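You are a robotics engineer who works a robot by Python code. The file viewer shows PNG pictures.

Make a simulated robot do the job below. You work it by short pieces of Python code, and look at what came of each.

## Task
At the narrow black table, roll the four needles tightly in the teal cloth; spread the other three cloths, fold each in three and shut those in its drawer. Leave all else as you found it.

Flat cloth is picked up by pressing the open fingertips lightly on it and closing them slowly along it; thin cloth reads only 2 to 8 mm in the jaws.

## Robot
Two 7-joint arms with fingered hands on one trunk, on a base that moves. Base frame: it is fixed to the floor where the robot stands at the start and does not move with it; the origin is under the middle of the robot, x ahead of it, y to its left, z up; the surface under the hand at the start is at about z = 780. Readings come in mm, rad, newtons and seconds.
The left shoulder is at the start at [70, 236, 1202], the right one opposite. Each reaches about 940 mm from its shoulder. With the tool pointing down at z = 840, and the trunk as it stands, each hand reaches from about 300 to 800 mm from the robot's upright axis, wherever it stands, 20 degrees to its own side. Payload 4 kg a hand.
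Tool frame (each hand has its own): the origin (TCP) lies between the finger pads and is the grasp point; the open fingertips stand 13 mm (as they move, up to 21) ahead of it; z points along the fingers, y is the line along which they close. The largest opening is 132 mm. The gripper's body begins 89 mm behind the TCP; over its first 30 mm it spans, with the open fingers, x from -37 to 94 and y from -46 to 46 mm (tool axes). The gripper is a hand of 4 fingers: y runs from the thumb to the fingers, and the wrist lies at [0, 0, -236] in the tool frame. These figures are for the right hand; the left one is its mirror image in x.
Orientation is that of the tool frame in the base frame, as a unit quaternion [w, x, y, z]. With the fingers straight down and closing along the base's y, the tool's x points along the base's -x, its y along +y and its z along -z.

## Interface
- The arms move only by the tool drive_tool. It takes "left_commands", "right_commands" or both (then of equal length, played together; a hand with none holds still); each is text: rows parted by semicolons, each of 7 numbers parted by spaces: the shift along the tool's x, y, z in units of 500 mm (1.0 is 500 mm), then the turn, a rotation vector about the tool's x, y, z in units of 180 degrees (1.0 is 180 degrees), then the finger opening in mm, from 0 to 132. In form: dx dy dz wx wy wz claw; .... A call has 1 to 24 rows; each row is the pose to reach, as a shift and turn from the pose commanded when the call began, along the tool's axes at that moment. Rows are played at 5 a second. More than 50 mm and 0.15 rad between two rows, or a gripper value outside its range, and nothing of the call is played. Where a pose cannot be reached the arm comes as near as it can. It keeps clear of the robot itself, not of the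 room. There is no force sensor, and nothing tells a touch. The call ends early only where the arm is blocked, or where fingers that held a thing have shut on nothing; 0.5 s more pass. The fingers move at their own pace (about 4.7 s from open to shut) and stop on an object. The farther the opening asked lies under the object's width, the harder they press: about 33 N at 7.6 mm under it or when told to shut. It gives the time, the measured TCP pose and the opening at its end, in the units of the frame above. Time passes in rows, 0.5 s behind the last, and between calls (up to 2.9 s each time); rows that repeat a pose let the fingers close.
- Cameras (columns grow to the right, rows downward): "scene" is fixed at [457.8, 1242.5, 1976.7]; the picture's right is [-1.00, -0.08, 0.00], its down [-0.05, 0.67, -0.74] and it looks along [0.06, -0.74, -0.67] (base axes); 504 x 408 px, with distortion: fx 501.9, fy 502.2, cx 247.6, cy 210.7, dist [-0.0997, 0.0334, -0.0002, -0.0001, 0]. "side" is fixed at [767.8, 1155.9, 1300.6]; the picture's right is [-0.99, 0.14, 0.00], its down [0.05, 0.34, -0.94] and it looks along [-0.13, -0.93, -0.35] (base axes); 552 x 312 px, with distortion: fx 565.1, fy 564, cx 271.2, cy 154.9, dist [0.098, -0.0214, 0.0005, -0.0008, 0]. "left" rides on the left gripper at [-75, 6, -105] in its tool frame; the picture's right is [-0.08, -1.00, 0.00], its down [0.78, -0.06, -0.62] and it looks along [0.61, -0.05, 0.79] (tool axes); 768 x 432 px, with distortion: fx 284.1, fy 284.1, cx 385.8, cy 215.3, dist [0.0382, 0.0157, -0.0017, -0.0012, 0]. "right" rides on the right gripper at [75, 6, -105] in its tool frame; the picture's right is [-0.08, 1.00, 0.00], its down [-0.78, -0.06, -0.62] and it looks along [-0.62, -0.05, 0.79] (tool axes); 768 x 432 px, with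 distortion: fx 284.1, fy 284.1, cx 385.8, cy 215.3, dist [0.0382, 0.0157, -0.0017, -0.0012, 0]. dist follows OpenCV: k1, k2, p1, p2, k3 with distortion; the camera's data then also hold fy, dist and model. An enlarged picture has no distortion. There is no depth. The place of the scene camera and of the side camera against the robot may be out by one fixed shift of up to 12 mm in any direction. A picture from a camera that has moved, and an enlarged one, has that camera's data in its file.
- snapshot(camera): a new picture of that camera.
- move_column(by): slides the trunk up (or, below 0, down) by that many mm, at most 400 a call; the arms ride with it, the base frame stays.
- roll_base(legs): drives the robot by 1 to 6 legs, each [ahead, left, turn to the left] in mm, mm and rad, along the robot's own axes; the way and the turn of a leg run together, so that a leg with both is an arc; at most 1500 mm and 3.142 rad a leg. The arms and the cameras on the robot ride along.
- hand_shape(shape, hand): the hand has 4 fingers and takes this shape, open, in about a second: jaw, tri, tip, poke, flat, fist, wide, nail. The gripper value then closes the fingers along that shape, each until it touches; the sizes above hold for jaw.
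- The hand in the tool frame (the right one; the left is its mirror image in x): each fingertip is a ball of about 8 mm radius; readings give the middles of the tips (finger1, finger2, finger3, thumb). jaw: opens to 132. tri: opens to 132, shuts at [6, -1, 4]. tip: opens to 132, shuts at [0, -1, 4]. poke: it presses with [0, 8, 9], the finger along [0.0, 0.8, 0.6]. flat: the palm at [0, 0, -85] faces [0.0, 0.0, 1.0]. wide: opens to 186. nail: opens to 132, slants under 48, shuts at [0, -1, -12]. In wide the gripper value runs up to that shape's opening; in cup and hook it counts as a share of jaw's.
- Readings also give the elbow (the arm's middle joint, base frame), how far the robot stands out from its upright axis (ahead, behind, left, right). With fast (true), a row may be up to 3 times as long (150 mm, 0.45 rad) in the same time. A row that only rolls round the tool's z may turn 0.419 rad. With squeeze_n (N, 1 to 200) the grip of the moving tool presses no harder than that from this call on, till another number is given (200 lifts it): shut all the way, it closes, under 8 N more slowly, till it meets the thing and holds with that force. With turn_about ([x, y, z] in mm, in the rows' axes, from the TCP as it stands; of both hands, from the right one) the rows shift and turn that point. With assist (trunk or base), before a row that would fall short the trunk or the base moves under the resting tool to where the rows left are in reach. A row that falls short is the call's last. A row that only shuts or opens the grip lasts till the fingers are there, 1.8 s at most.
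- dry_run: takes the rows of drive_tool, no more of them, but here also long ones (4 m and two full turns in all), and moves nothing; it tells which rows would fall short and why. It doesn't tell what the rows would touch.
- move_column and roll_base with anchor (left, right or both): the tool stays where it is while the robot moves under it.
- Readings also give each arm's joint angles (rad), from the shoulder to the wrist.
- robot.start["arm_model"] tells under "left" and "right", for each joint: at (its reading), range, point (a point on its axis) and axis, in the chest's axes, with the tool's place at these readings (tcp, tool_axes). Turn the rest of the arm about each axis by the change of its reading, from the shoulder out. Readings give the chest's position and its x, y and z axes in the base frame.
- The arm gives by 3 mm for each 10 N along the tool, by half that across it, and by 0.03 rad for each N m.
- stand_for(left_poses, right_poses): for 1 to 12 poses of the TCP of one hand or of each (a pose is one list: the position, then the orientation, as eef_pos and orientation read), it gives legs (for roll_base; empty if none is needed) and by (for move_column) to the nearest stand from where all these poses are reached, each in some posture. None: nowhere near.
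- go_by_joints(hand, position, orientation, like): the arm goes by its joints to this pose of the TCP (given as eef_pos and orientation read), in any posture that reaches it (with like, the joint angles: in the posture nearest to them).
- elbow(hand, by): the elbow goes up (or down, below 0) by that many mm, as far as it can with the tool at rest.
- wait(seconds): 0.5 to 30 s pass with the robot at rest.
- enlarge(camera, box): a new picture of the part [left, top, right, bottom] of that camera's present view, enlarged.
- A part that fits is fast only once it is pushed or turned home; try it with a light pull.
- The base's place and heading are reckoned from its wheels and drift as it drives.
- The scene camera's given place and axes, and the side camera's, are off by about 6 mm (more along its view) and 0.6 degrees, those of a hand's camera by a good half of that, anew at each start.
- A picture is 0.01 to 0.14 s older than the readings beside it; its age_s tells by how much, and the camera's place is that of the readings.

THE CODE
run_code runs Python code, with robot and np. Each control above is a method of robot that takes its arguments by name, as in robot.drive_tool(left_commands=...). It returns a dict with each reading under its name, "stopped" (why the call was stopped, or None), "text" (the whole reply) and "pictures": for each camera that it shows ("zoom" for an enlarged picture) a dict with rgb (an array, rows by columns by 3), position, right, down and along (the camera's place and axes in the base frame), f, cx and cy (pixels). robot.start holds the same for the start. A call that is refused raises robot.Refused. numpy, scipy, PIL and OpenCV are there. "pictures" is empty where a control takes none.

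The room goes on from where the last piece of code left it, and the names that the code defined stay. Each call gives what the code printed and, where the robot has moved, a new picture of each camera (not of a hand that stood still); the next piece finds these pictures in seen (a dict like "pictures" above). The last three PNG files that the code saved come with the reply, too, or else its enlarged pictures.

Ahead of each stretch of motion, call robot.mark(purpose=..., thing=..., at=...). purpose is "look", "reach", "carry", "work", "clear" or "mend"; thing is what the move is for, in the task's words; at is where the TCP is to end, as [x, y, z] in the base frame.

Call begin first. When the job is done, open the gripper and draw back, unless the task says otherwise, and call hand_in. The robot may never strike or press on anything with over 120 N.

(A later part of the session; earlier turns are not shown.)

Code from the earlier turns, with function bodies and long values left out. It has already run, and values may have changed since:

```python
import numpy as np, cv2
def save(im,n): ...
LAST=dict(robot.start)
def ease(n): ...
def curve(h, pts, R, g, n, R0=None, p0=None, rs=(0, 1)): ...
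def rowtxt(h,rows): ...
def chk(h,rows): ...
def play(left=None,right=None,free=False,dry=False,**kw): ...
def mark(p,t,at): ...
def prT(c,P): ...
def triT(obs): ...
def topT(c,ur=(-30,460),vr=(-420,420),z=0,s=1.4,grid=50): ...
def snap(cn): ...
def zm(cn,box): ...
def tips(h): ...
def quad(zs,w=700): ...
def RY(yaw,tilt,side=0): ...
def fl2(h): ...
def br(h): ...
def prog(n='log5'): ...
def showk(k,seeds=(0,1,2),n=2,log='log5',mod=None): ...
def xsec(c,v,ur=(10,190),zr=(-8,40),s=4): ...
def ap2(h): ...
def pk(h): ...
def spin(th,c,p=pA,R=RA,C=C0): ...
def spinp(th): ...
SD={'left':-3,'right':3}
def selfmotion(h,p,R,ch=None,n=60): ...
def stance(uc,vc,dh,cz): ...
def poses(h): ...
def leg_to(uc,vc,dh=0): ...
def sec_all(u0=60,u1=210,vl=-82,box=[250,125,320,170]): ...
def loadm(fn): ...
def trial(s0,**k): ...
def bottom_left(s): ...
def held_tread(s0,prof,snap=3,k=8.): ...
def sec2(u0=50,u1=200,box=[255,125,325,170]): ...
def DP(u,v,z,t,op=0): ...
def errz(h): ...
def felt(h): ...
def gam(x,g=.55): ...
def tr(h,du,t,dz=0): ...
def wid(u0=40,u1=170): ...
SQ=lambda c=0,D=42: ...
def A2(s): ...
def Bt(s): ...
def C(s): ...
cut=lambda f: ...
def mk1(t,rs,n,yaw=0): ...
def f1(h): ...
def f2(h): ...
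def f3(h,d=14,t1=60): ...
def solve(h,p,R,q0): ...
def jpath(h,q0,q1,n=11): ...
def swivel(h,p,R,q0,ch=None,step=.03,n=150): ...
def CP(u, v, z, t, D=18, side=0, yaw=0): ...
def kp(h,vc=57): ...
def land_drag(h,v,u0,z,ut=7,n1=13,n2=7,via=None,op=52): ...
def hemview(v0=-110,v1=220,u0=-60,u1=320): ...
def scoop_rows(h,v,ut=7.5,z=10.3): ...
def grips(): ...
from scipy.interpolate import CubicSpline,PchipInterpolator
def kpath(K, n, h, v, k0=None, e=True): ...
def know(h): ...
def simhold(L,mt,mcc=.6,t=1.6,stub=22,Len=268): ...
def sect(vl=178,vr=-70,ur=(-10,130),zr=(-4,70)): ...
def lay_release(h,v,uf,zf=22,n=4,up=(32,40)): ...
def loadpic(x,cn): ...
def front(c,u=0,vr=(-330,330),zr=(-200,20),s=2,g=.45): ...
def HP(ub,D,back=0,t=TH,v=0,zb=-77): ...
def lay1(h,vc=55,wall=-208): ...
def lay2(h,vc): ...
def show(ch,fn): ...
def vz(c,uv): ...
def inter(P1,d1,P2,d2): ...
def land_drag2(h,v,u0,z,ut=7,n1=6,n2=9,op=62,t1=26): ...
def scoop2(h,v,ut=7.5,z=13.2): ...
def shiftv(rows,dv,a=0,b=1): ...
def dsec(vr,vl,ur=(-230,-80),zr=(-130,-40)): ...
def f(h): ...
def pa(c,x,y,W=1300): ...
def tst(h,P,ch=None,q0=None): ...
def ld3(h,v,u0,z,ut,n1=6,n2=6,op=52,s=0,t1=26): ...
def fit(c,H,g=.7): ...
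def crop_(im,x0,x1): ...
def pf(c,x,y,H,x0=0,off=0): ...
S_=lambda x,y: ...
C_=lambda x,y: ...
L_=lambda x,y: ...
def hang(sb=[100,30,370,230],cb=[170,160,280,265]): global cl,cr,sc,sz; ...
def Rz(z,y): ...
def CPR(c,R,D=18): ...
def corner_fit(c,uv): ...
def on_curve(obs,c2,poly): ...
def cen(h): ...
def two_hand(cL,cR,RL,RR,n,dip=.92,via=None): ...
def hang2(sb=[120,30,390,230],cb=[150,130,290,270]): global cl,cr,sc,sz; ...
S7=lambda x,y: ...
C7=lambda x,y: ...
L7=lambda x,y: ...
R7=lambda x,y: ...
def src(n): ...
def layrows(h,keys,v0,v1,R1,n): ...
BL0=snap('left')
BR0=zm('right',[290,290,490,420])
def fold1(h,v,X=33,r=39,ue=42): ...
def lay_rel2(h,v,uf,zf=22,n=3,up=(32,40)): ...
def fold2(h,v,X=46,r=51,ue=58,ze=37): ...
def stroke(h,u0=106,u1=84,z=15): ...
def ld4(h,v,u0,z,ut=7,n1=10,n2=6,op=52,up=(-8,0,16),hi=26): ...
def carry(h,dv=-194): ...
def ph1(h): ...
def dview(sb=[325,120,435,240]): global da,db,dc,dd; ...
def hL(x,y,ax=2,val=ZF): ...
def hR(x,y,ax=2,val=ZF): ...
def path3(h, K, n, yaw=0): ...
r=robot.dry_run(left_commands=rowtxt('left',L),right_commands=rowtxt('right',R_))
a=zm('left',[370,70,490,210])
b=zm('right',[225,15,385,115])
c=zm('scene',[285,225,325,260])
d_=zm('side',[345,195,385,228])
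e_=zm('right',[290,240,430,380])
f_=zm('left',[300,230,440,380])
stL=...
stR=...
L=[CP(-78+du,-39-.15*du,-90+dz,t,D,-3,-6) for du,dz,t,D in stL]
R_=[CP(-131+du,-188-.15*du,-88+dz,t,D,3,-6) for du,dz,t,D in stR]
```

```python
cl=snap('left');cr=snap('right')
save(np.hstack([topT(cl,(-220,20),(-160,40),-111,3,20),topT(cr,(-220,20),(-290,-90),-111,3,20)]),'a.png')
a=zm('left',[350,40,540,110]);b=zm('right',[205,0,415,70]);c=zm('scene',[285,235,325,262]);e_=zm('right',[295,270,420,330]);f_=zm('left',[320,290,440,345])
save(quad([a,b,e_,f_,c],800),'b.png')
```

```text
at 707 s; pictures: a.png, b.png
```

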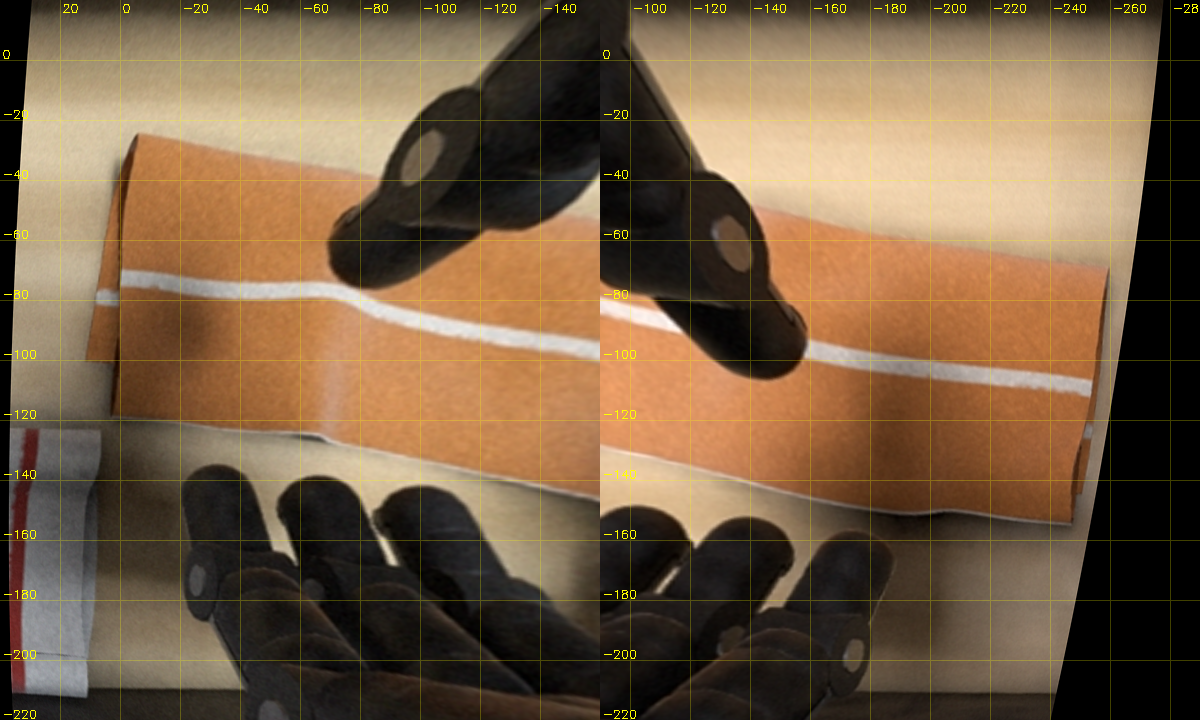

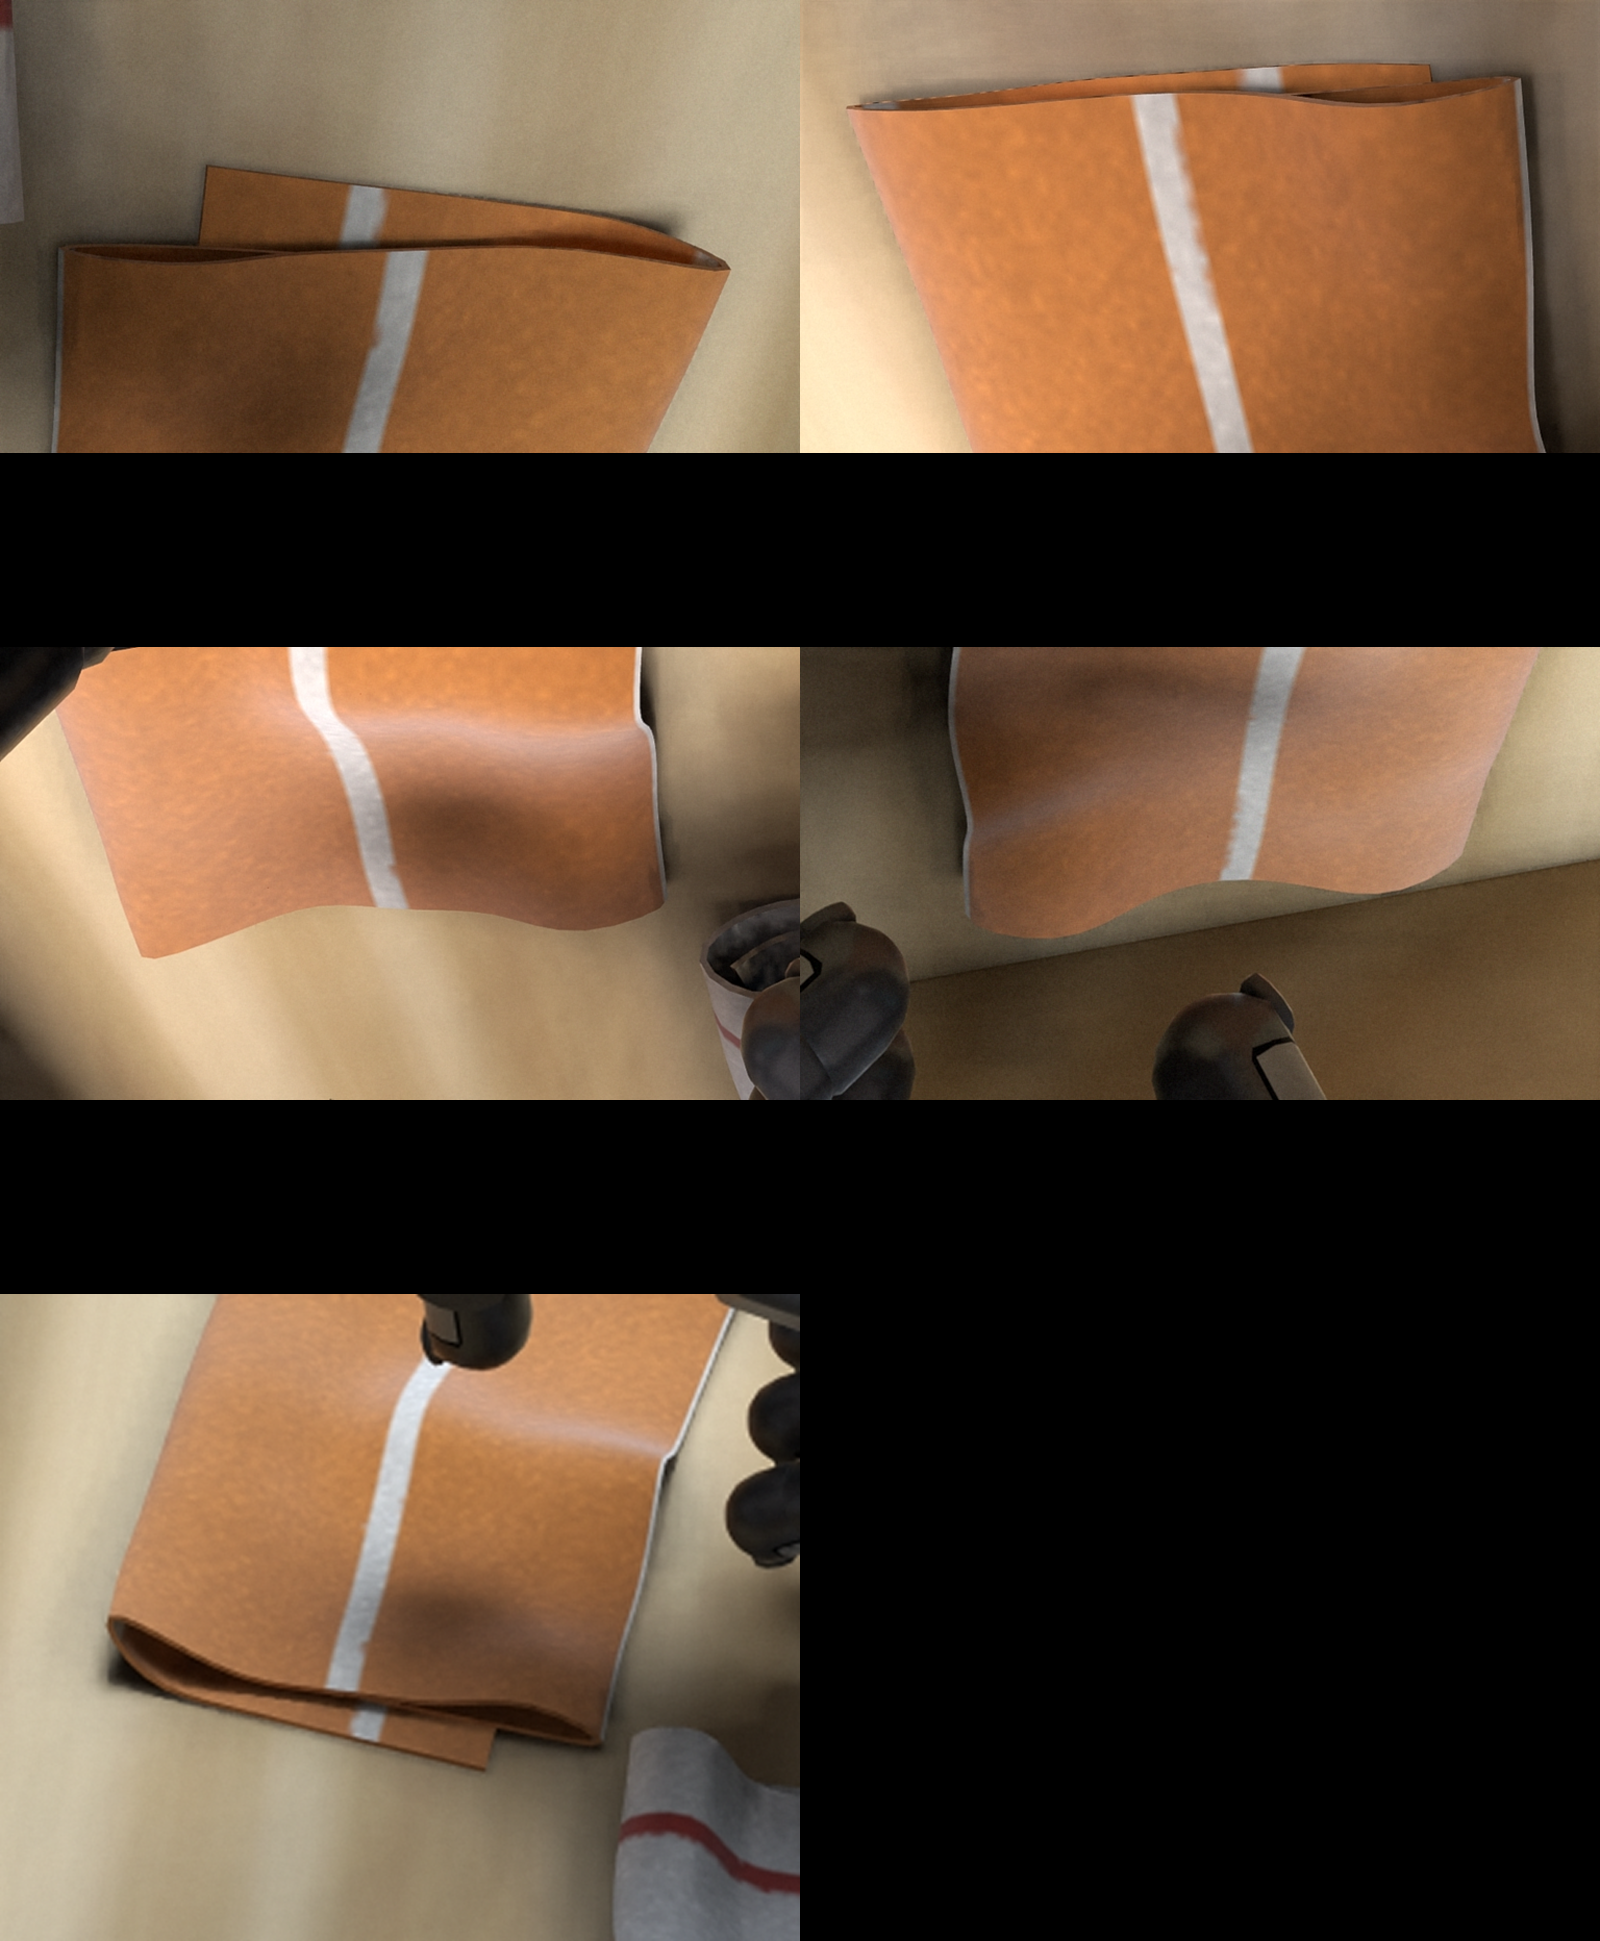

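```python
def slide(h,c0,c1,y0,y1,z=-105.0,D=48,n1=7,n2=7):
    p1,R1,g=CP(c0[0],c0[1],z,-1,D,0,y0)
    rows=curve(h,[p1+[-3,0,22],p1],R1,g,n1);rows.append(rows[-1])
    for e in ease(n2): rows.append(CP(c0[0]+(c1[0]-c0[0])*e,c0[1]+(c1[1]-c0[1])*e,z,-1,D,0,y0+(y1-y0)*e))
    rows+=[CP(c1[0]-a,c1[1],z+b,t,D,0,y1) for a,b,t in((0,5,-1),(2,17,0),(8,36,3),(18,55,6))]
    return rows
L=slide('left',(-78,-38),(-61,-36),-6,0);R_=slide('right',(-108,-208),(-61,-214),-8,0)
print(chk('left',L),chk('right',R_))
r=robot.dry_run(left_commands=rowtxt('left',L),right_commands=rowtxt('right',R_));print(r['text'][:100])
if 'every row' in r['text']:
    mark('carry','orange cloth, to the back of the drawer',[-61,-36,-100])
    play(left=L,right=R_)
    cl=snap('left');cr=snap('right')
    save(np.hstack([topT(cl,(-220,20),(-160,40),-111,3,20),topT(cr,(-220,20),(-290,-90),-111,3,20)]),'a.png')
```

```text
[21.517  0.052] [21.517  0.052]
every row is in reach
left fingertips at the last pose, as now bent (base frame): [[335.0, -22.0, 74
left t=711.6 [-81.8 -37.1 -45.1] {'tilt': 6.1, 'side': -0.2, 'yaw': 179.7} open 29.2 err [-1.3 -1.1  0.5] q [ 1.11 -0.1  -1.92  1.54 -1.25 -0.56  0.08]
right t=711.6 [ -80.  -215.2  -45.3] {'tilt': 6.2, 'side': 0.1, 'yaw': -179.9} open 30.8 err [ 0.5 -1.2  0.3] q [ 1.09  1.03 -1.93  2.06 -0.87 -0.65 -0.72]
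at 712 s; pictures: scene, right, left, side, a.png
```

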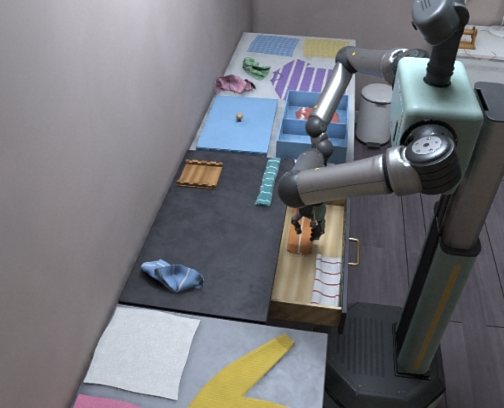

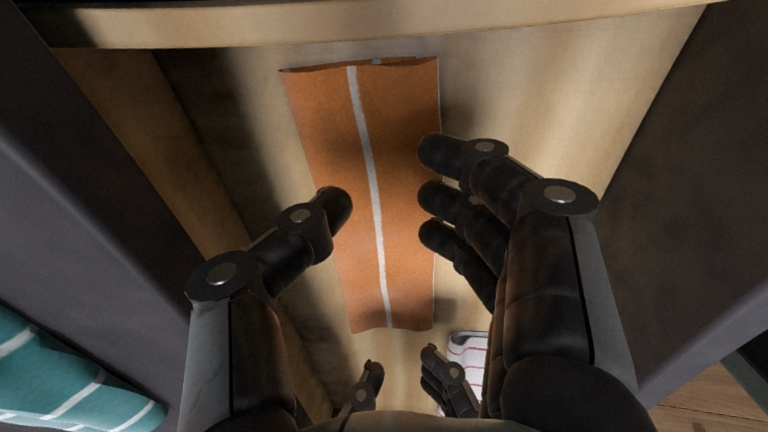

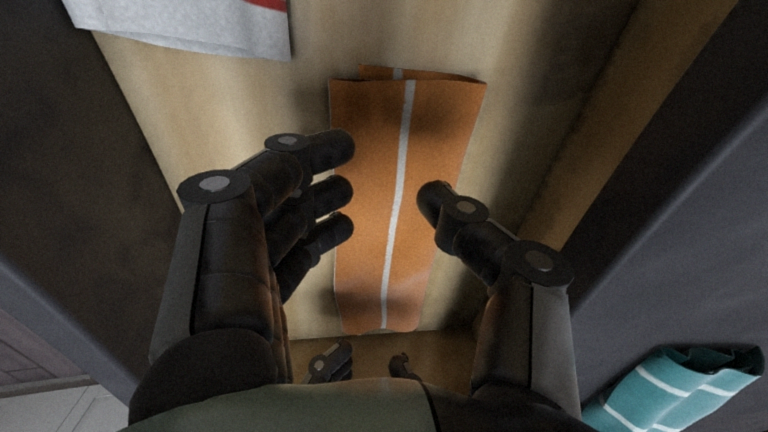

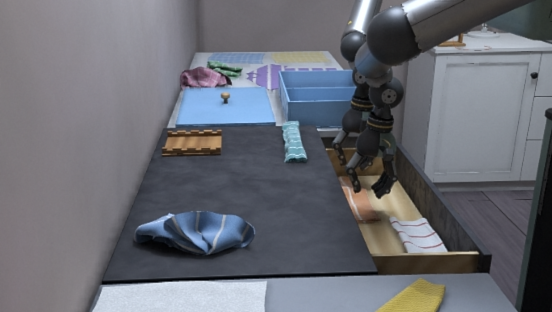

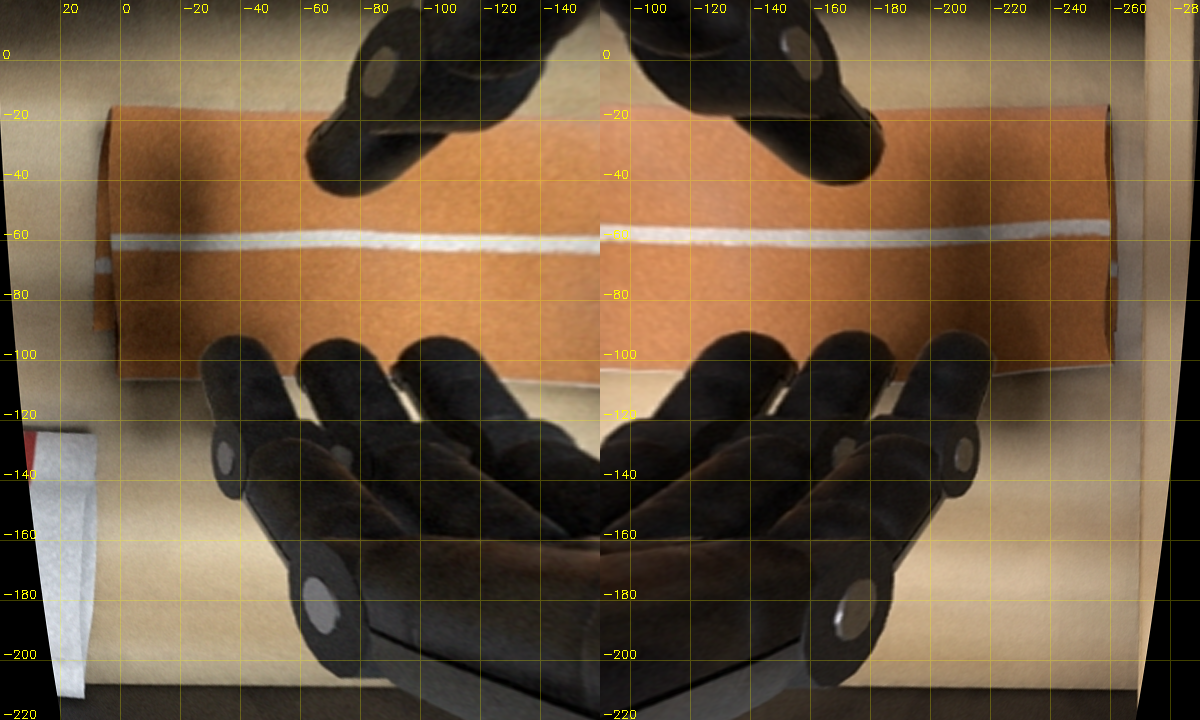

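```python
bs=zm('side',[125,200,265,265]);bc=zm('scene',[132,250,212,300])
save(fit(bs,800,.6),'a.png');save(fit(bc,900,.6),'b.png');save(fit(BL0,800,.55),'c.png')
```

```text
at 712 s; pictures: a.png, b.png, c.png
```

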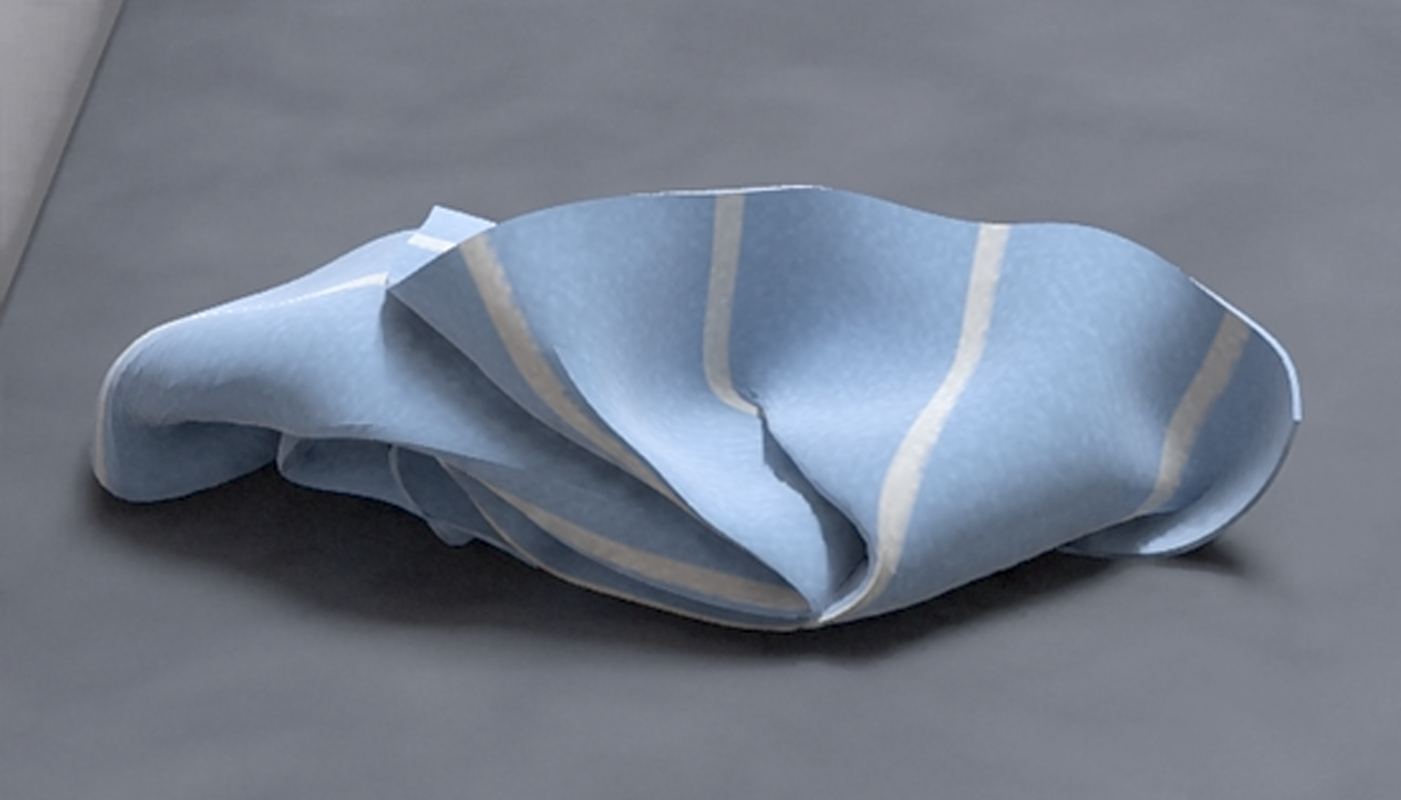

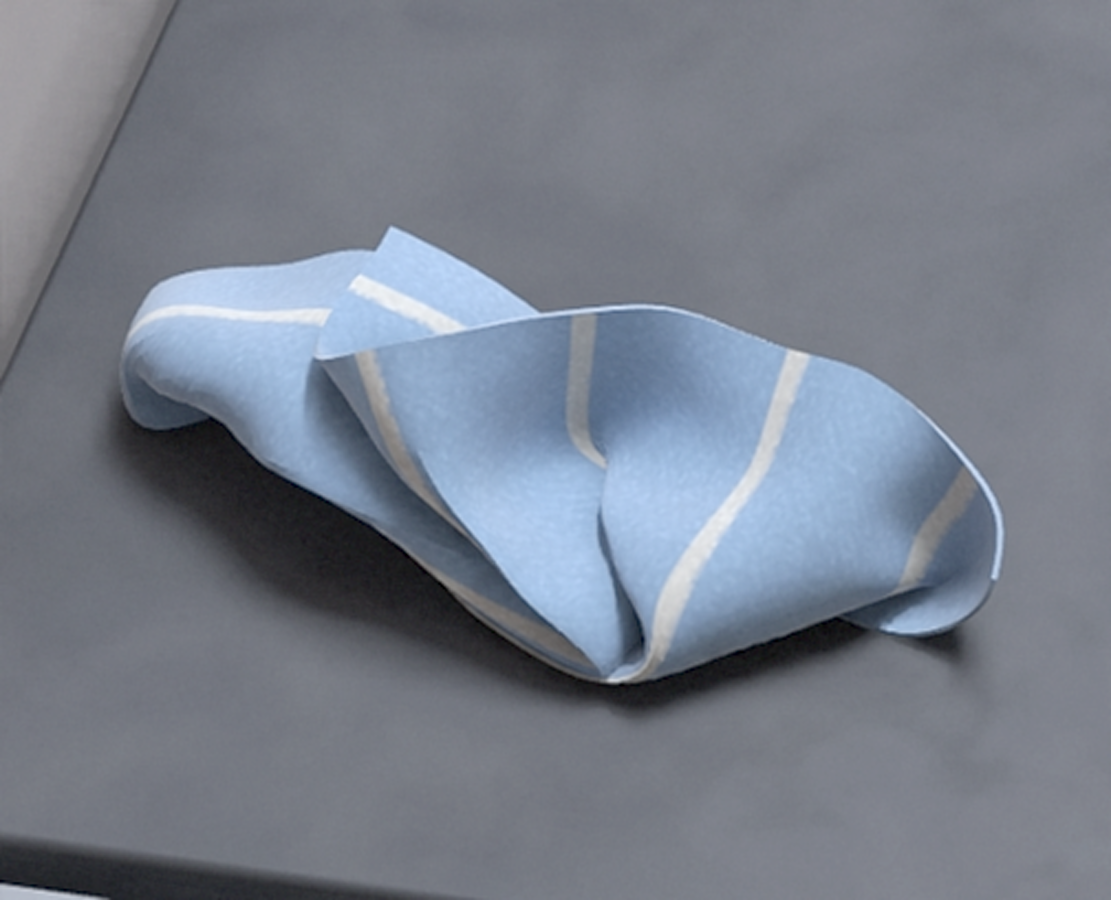

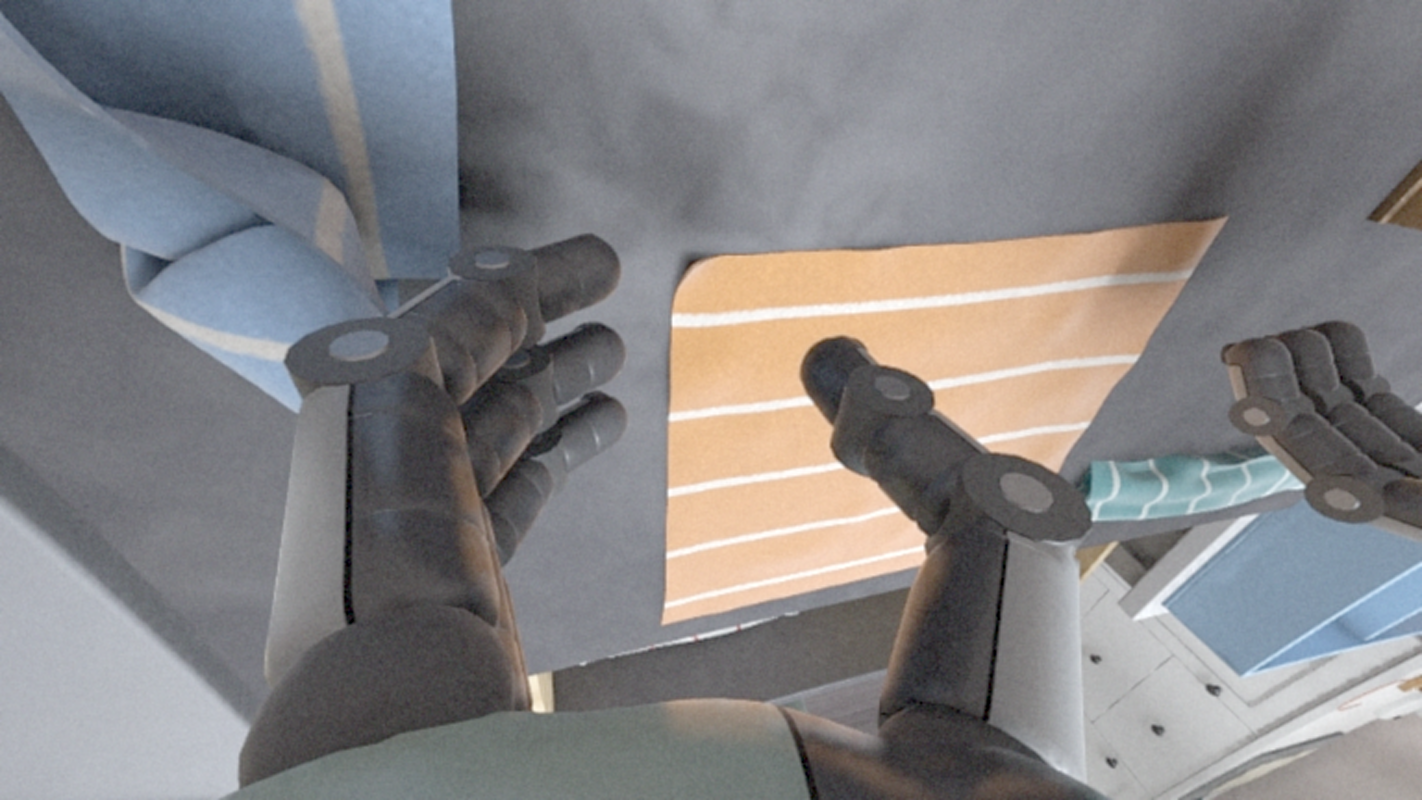

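```python
PB={'B1':((1299,420),(996,580)),'s1':((1238,310),(970,472)),'s2':((993,226),(798,351)),'s3':((731,195),(584,316)),'s4':((478,238),(365,354)),'cr':((387,287),(314,356)),'s5':((410,238),(355,283)),'B2':((436,206),(392,227)),'edge':((1200,546),(945,630)),'s1low':((1155,510),(908,590))}
XB={}
for k,(a,b) in PB.items():
    XB[k],e=triT([pf(bs,*a,800),pf(bc,*b,900)]);print(k,XB[k],e)
print(triT([pf(bs,1299,420,800),pf(bc,996,580,900),pf(BR0,1028,493,700)]))
im=fit(BR0,700).copy();k=700/BR0['rgb'].shape[0]
for n,X in XB.items():
    p=prT(BR0,X)[0]*k;cv2.circle(im,(int(p[0]),int(p[1])),5,(255,0,0),2);cv2.putText(im,n,(int(p[0])+6,int(p[1])),0,.6,(255,255,0),1)
save(im,'a.png')
im=fit(BL0,800,.55).copy();k=800/BL0['rgb'].shape[0]
for n,X in XB.items():
    p=prT(BL0,X)[0]*k;cv2.circle(im,(int(p[0]),int(p[1])),5,(255,0,0),2);cv2.putText(im,n,(int(p[0])+6,int(p[1])),0,.6,(255,255,0),1)
save(im,'b.png')
```

```text
B1 [201.1 318.8  30.3] [0.4, 0.4]
s1 [210.9 299.3  41.6] [0.3, 0.3]
s2 [254.2 277.4  48.5] [0.6, 0.6]
s3 [299.6 284.5  59.4] [0.7, 0.7]
s4 [341.5 306.7  63.5] [1.1, 1.1]
cr [358.5 296.9  49.4] [0.5, 0.5]
s5 [357.5 271.9  46.2] [0.4, 0.4]
B2 [355.7 250.8  42.1] [0.6, 0.6]
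edge [217.6 309.8   0.4] [0.6, 0.6]
s1low [226.1 304.6   5.5] [0.2, 0.2]
(array([202.2, 319.1,  30.5]), [1.5, 0.9, 2.3])
at 712 s; pictures: a.png, b.png
```

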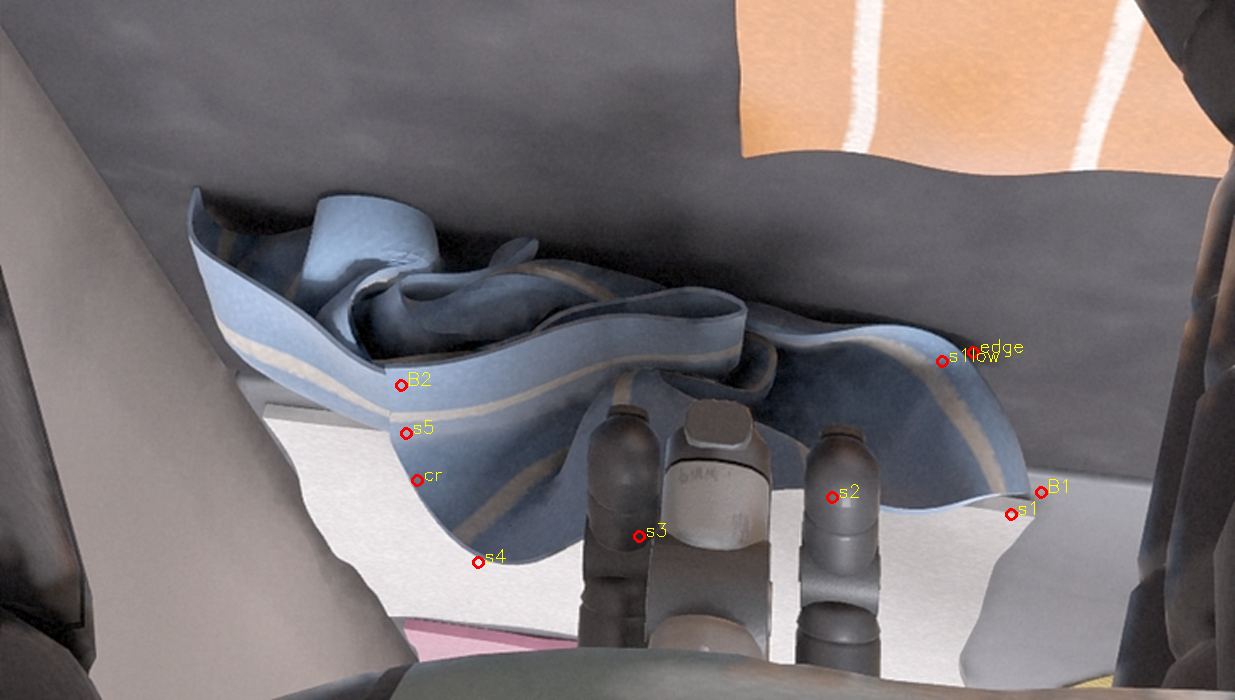

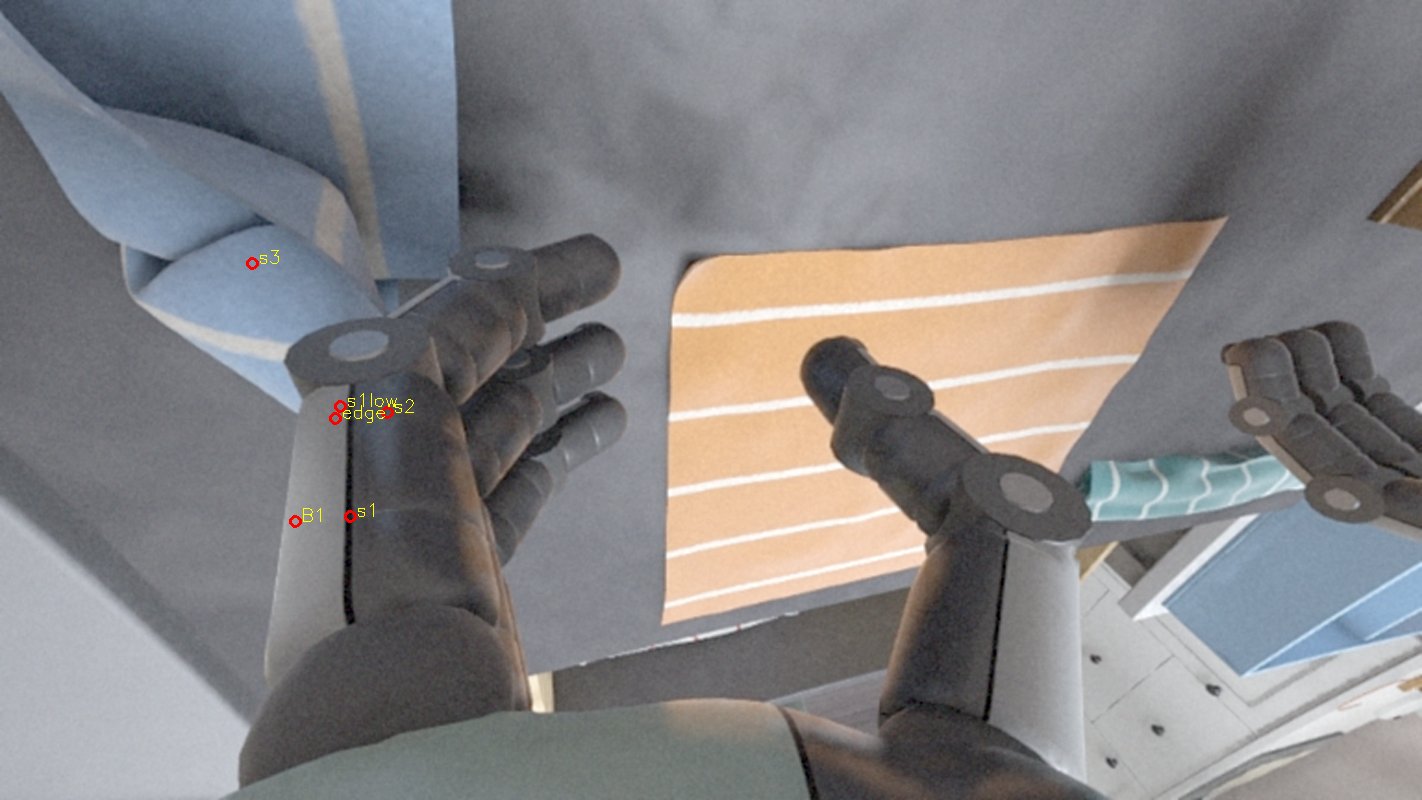

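```python
RB=RY(27,4,0)
pB,_,g=CPR([212,303,27+42],RB,42)
L=curve('left',[np.array([-75,0,25.]),np.array([60,150,100.]),pB+[-25,-22,22],pB],RB,g,17,rs=(.15,.9))
print(chk('left',L));tst('left',L[::2],q0=LAST['left_joint angles'])
r=robot.dry_run(left_commands=rowtxt('left',L));print(r['text'][:60])
if 'every row' in r['text']:
    mark('reach','blue cloth, near corner',pB)
    play(left=L)
    cl=zm('left',[230,30,560,300]);im=fit(cl,800,.55).copy();k=800/cl['rgb'].shape[0]
    for n,X in list(XB.items())+[('P',np.array([212,303,27.]))]:
        p=prT(cl,X)[0]*k;cv2.circle(im,(int(p[0]),int(p[1])),5,(255,0,0),2);cv2.putText(im,n,(int(p[0])+6,int(p[1])),0,.6,(255,255,0),1)
    save(im,'a.png');sz=zm('side',[190,160,290,260]);save(fit(sz,700,.6),'b.png');print(tips('left'))
```

```text
[42.536  0.037]
left [0.21, 0.24, 0.27, 0.29, 0.29, 0.28, 0.27, 0.26, 0.27] [ 1.5   0.53 -1.88  1.23 -1.2  -0.01 -0.38]
every row is in reach
left fingertips at the last pose, as n
left t=715.5 [210.  300.7  73. ] {'tilt': 3.2, 'side': 1.8, 'yaw': -153.1} open 24.3 err [-0.8 -1.7 -0.4] q [ 1.58  0.5  -2.04  1.25 -1.1   0.08 -0.31]
[[182.426 312.548  67.007]
 [192.576 291.795  67.341]
 [203.297 270.997  66.302]
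 [229.425 310.12   70.97 ]]
at 715 s; pictures: scene, left, side, a.png, b.png
```

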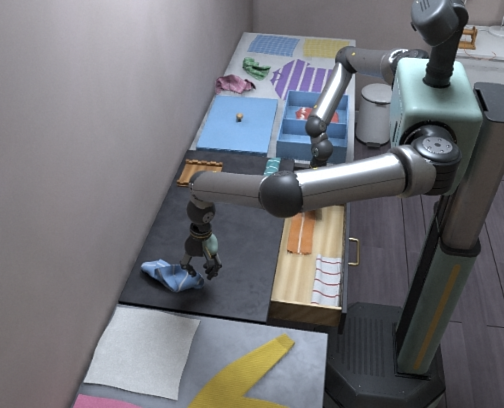

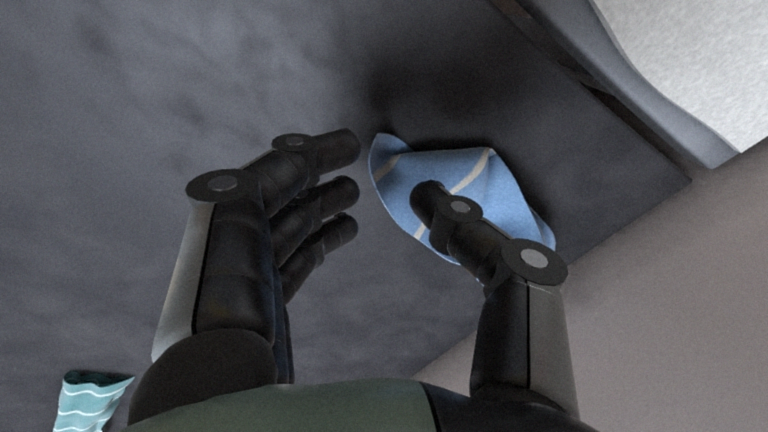

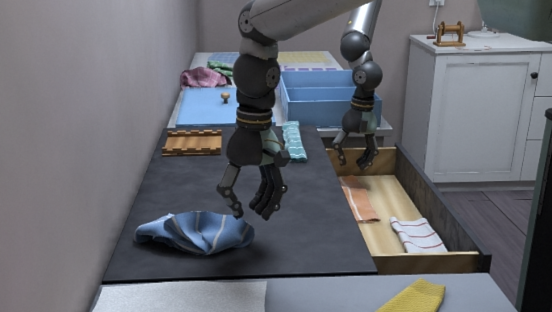

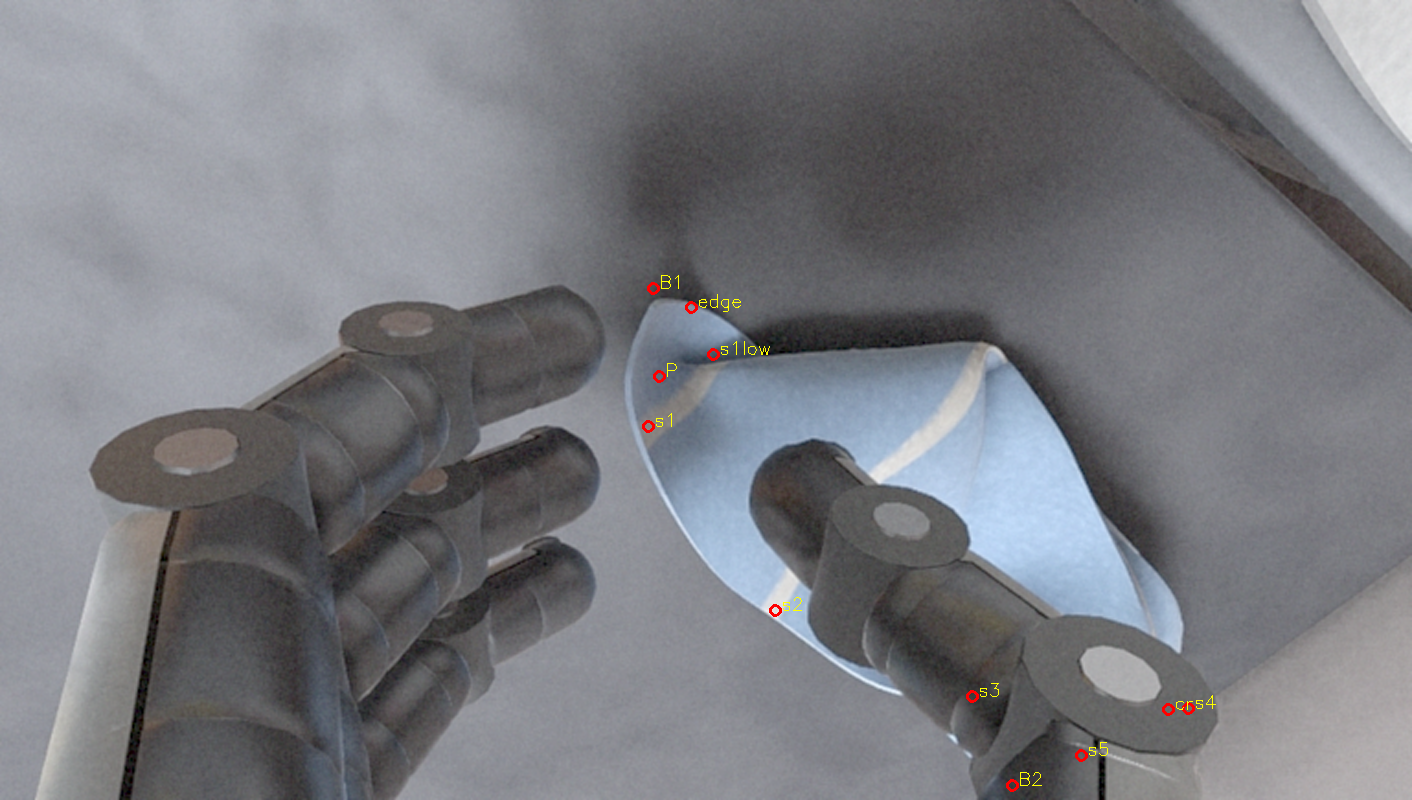

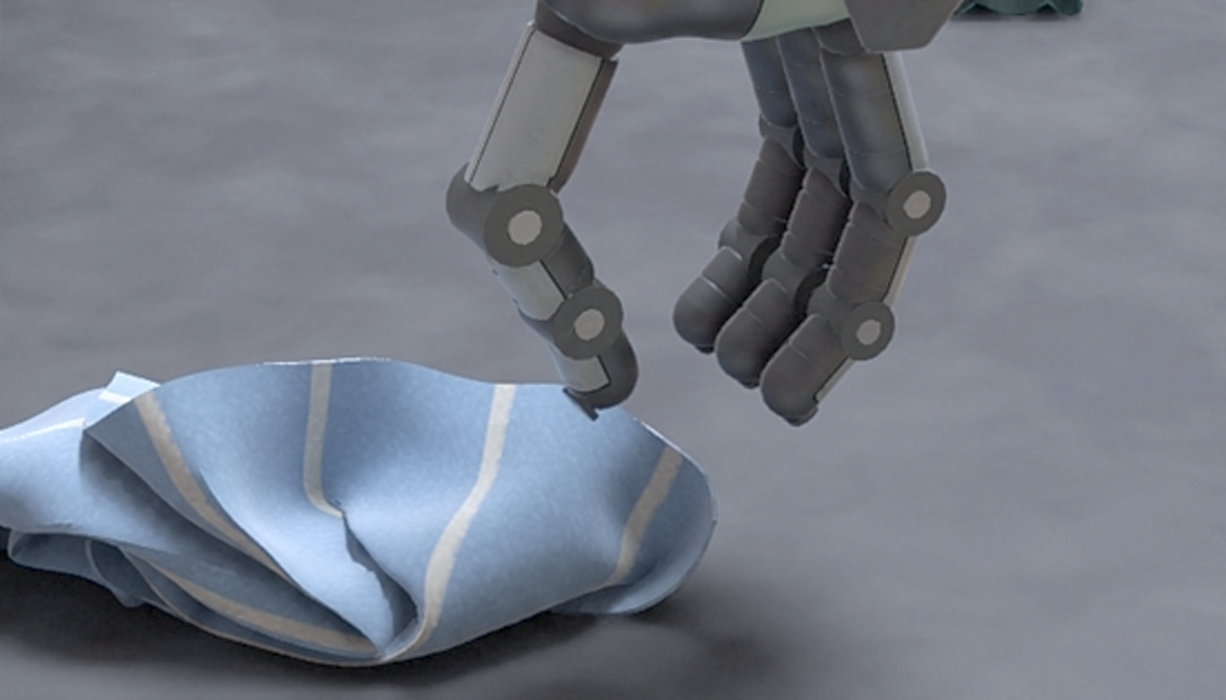

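```python
p1,_,g=CPR([210.5,303,24.5],RB,42)
L=curve('left',[p1],RB,g,5)+[CPR([210.5,303,24.5],RB,D) for D in(36,30,24,18,18,18)]
mark('reach','blue cloth, near corner',p1)
play(left=L,squeeze_n=12)
cl=zm('left',[270,70,520,290]);sz=zm('side',[200,190,280,260]);save(np.hstack([crop_(fit(cl,600,.55),.15,.85),crop_(fit(sz,600,.6),.15,.85)]),'a.png')
```

```text
left t=720.9 [208.4 301.5  29.1] {'tilt': 3.5, 'side': 1.7, 'yaw': -153.0} open 0.0 err [-0.9 -0.9  0.2] q [ 1.5   0.47 -2.06  1.18 -1.04  0.06 -0.34]
at 721 s; pictures: scene, left, side, a.png
```

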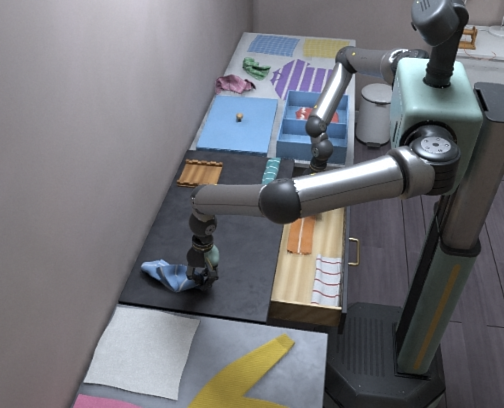

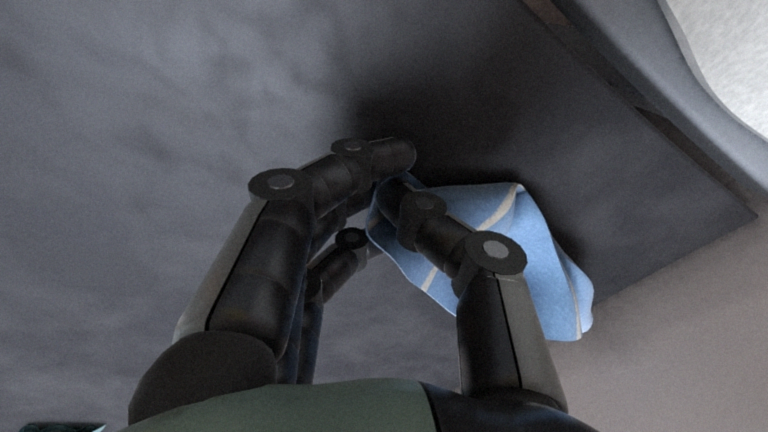

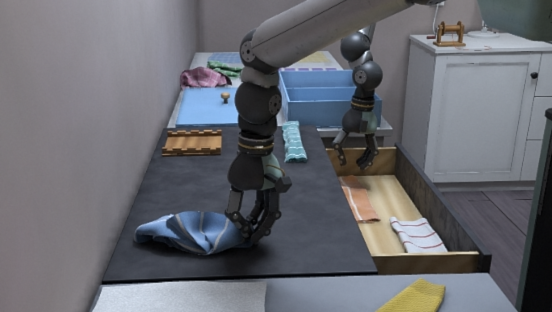

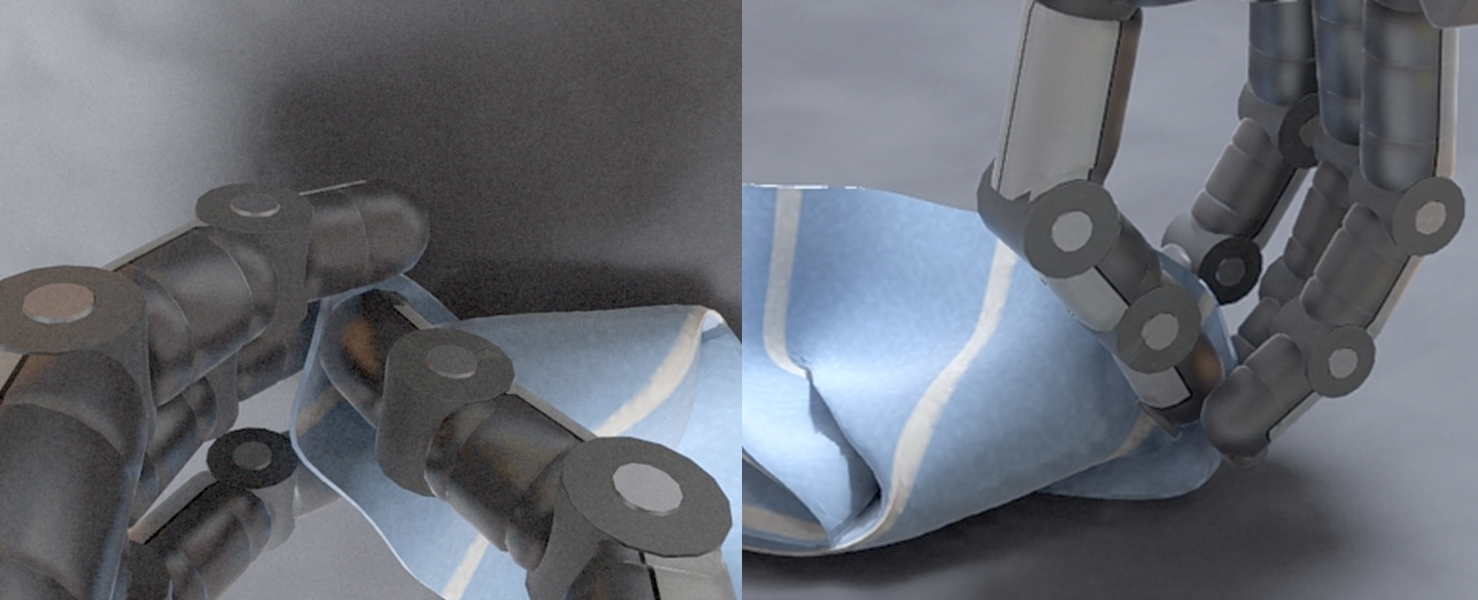

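```python
for RH in [RY(-40,8,35),RY(-55,10,42),RY(-25,20,28)]:
    pH,_,_=CPR([235,160,326],RH)
    L=curve('left',[np.array([213,292,130.]),np.array([226,225,265.]),pH],RH,0,19,rs=(.2,1))
    print(RH.round(2),chk('left',L));tst('left',L[::3],q0=LAST['left_joint angles'])
for RR in [RY(-25,10,50),RY(-10,15,50)]:
    pR,_,g=CPR([150,-50,130],RR,62)
    R_=curve('right',[np.array([-72,-205,45.]),np.array([20,-140,125.]),pR],RR,g,19,rs=(.3,1))
    print(RR.round(2),chk('right',R_));tst('right',R_[::3],q0=LAST['right_joint angles'])
```

```text
[[-0.53 -0.71  0.47]
 [-0.63  0.7   0.35]
 [-0.57 -0.11 -0.81]] [23.446  0.087]
left [0.29, 0.24, 0.2, 0.17, 0.15, 0.15, 0.15] [ 2.17  0.03 -2.19  1.56 -1.31  0.06 -0.9 ]
[[-0.61 -0.47  0.64]
 [-0.43  0.87  0.24]
 [-0.67 -0.13 -0.73]] [23.387  0.106]
left [0.29, 0.24, 0.2, 0.18, 0.17, 0.17, 0.19] [ 2.15  0.17 -2.13  1.79 -1.27 -0.24 -1.04]
[[-0.37 -0.78  0.5 ]
 [-0.8   0.54  0.26]
 [-0.47 -0.3  -0.83]] [23.425  0.073]
left [0.29, 0.24, 0.21, 0.19, 0.18, 0.18, 0.18] [ 2.15  0.14 -2.12  1.64 -1.28 -0.02 -0.68]
[[-0.27 -0.84  0.48]
 [-0.58  0.54  0.61]
 [-0.77 -0.11 -0.63]] [28.925  0.074]
right [0.41, 0.28, 0.19, 0.23, 0.35, 0.47, 0.56] [ 0.78  1.   -1.17  1.96 -0.52 -0.25 -0.56]
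[[-0.11 -0.92  0.38]
 [-0.63  0.36  0.68]
 [-0.77 -0.17 -0.62]] [28.927  0.069]
right [0.41, 0.28, 0.19, 0.25, 0.38, 0.52, 0.64] [ 0.82  0.99 -1.18  1.87 -0.58 -0.06 -0.74]
at 721 s; pictures: none, as the robot has not moved
```

```python
RH=RY(-40,8,35);pH,_,_=CPR([235,160,326],RH)
L=curve('left',[np.array([213,292,130.]),np.array([226,225,265.]),pH],RH,0,21,rs=(.2,1))
RR=RY(-20,12,50);pR,_,g=CPR([140,-50,130],RR,62)
R_=curve('right',[np.array([-72,-205,45.]),np.array([15,-140,125.]),pR],RR,g,21,rs=(.3,1))
r=robot.dry_run(left_commands=rowtxt('left',L),right_commands=rowtxt('right',R_));print(r['text'][:60])
if 'every row' in r['text']:
    mark('carry','blue cloth, lift to fall open',pH)
    play(left=L,right=R_,squeeze_n=12)
    sz=zm('side',[130,0,350,230]);sc=zm('scene',[160,130,290,280]);cr=snap('right');cl=snap('left')
    save(np.hstack([crop_(fit(sz,800),.28,.72),crop_(fit(sc,800),.15,.85)]),'a.png');save(np.vstack([fit(cr,600),fit(cl,600)]),'b.png')
```

```text
every row is in reach
left fingertips at the last pose, as n
left t=726.1 [231.2 158.3 330.2] {'tilt': 30.1, 'side': 23.2, 'yaw': 135.4} open 0.0 err [-1.  -0.8  0.7] q [ 2.18  0.03 -2.21  1.57 -1.29  0.07 -0.89]
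right t=726.1 [137.7 -55.  133.7] {'tilt': 35.7, 'side': 45.1, 'yaw': 150.6} open 44.3 err [ 0.6 -2.7  1. ] q [ 1.12  1.04 -1.62  1.96 -0.34 -0.17 -0.52]
at 727 s; pictures: scene, right, left, side, a.png, b.png
```

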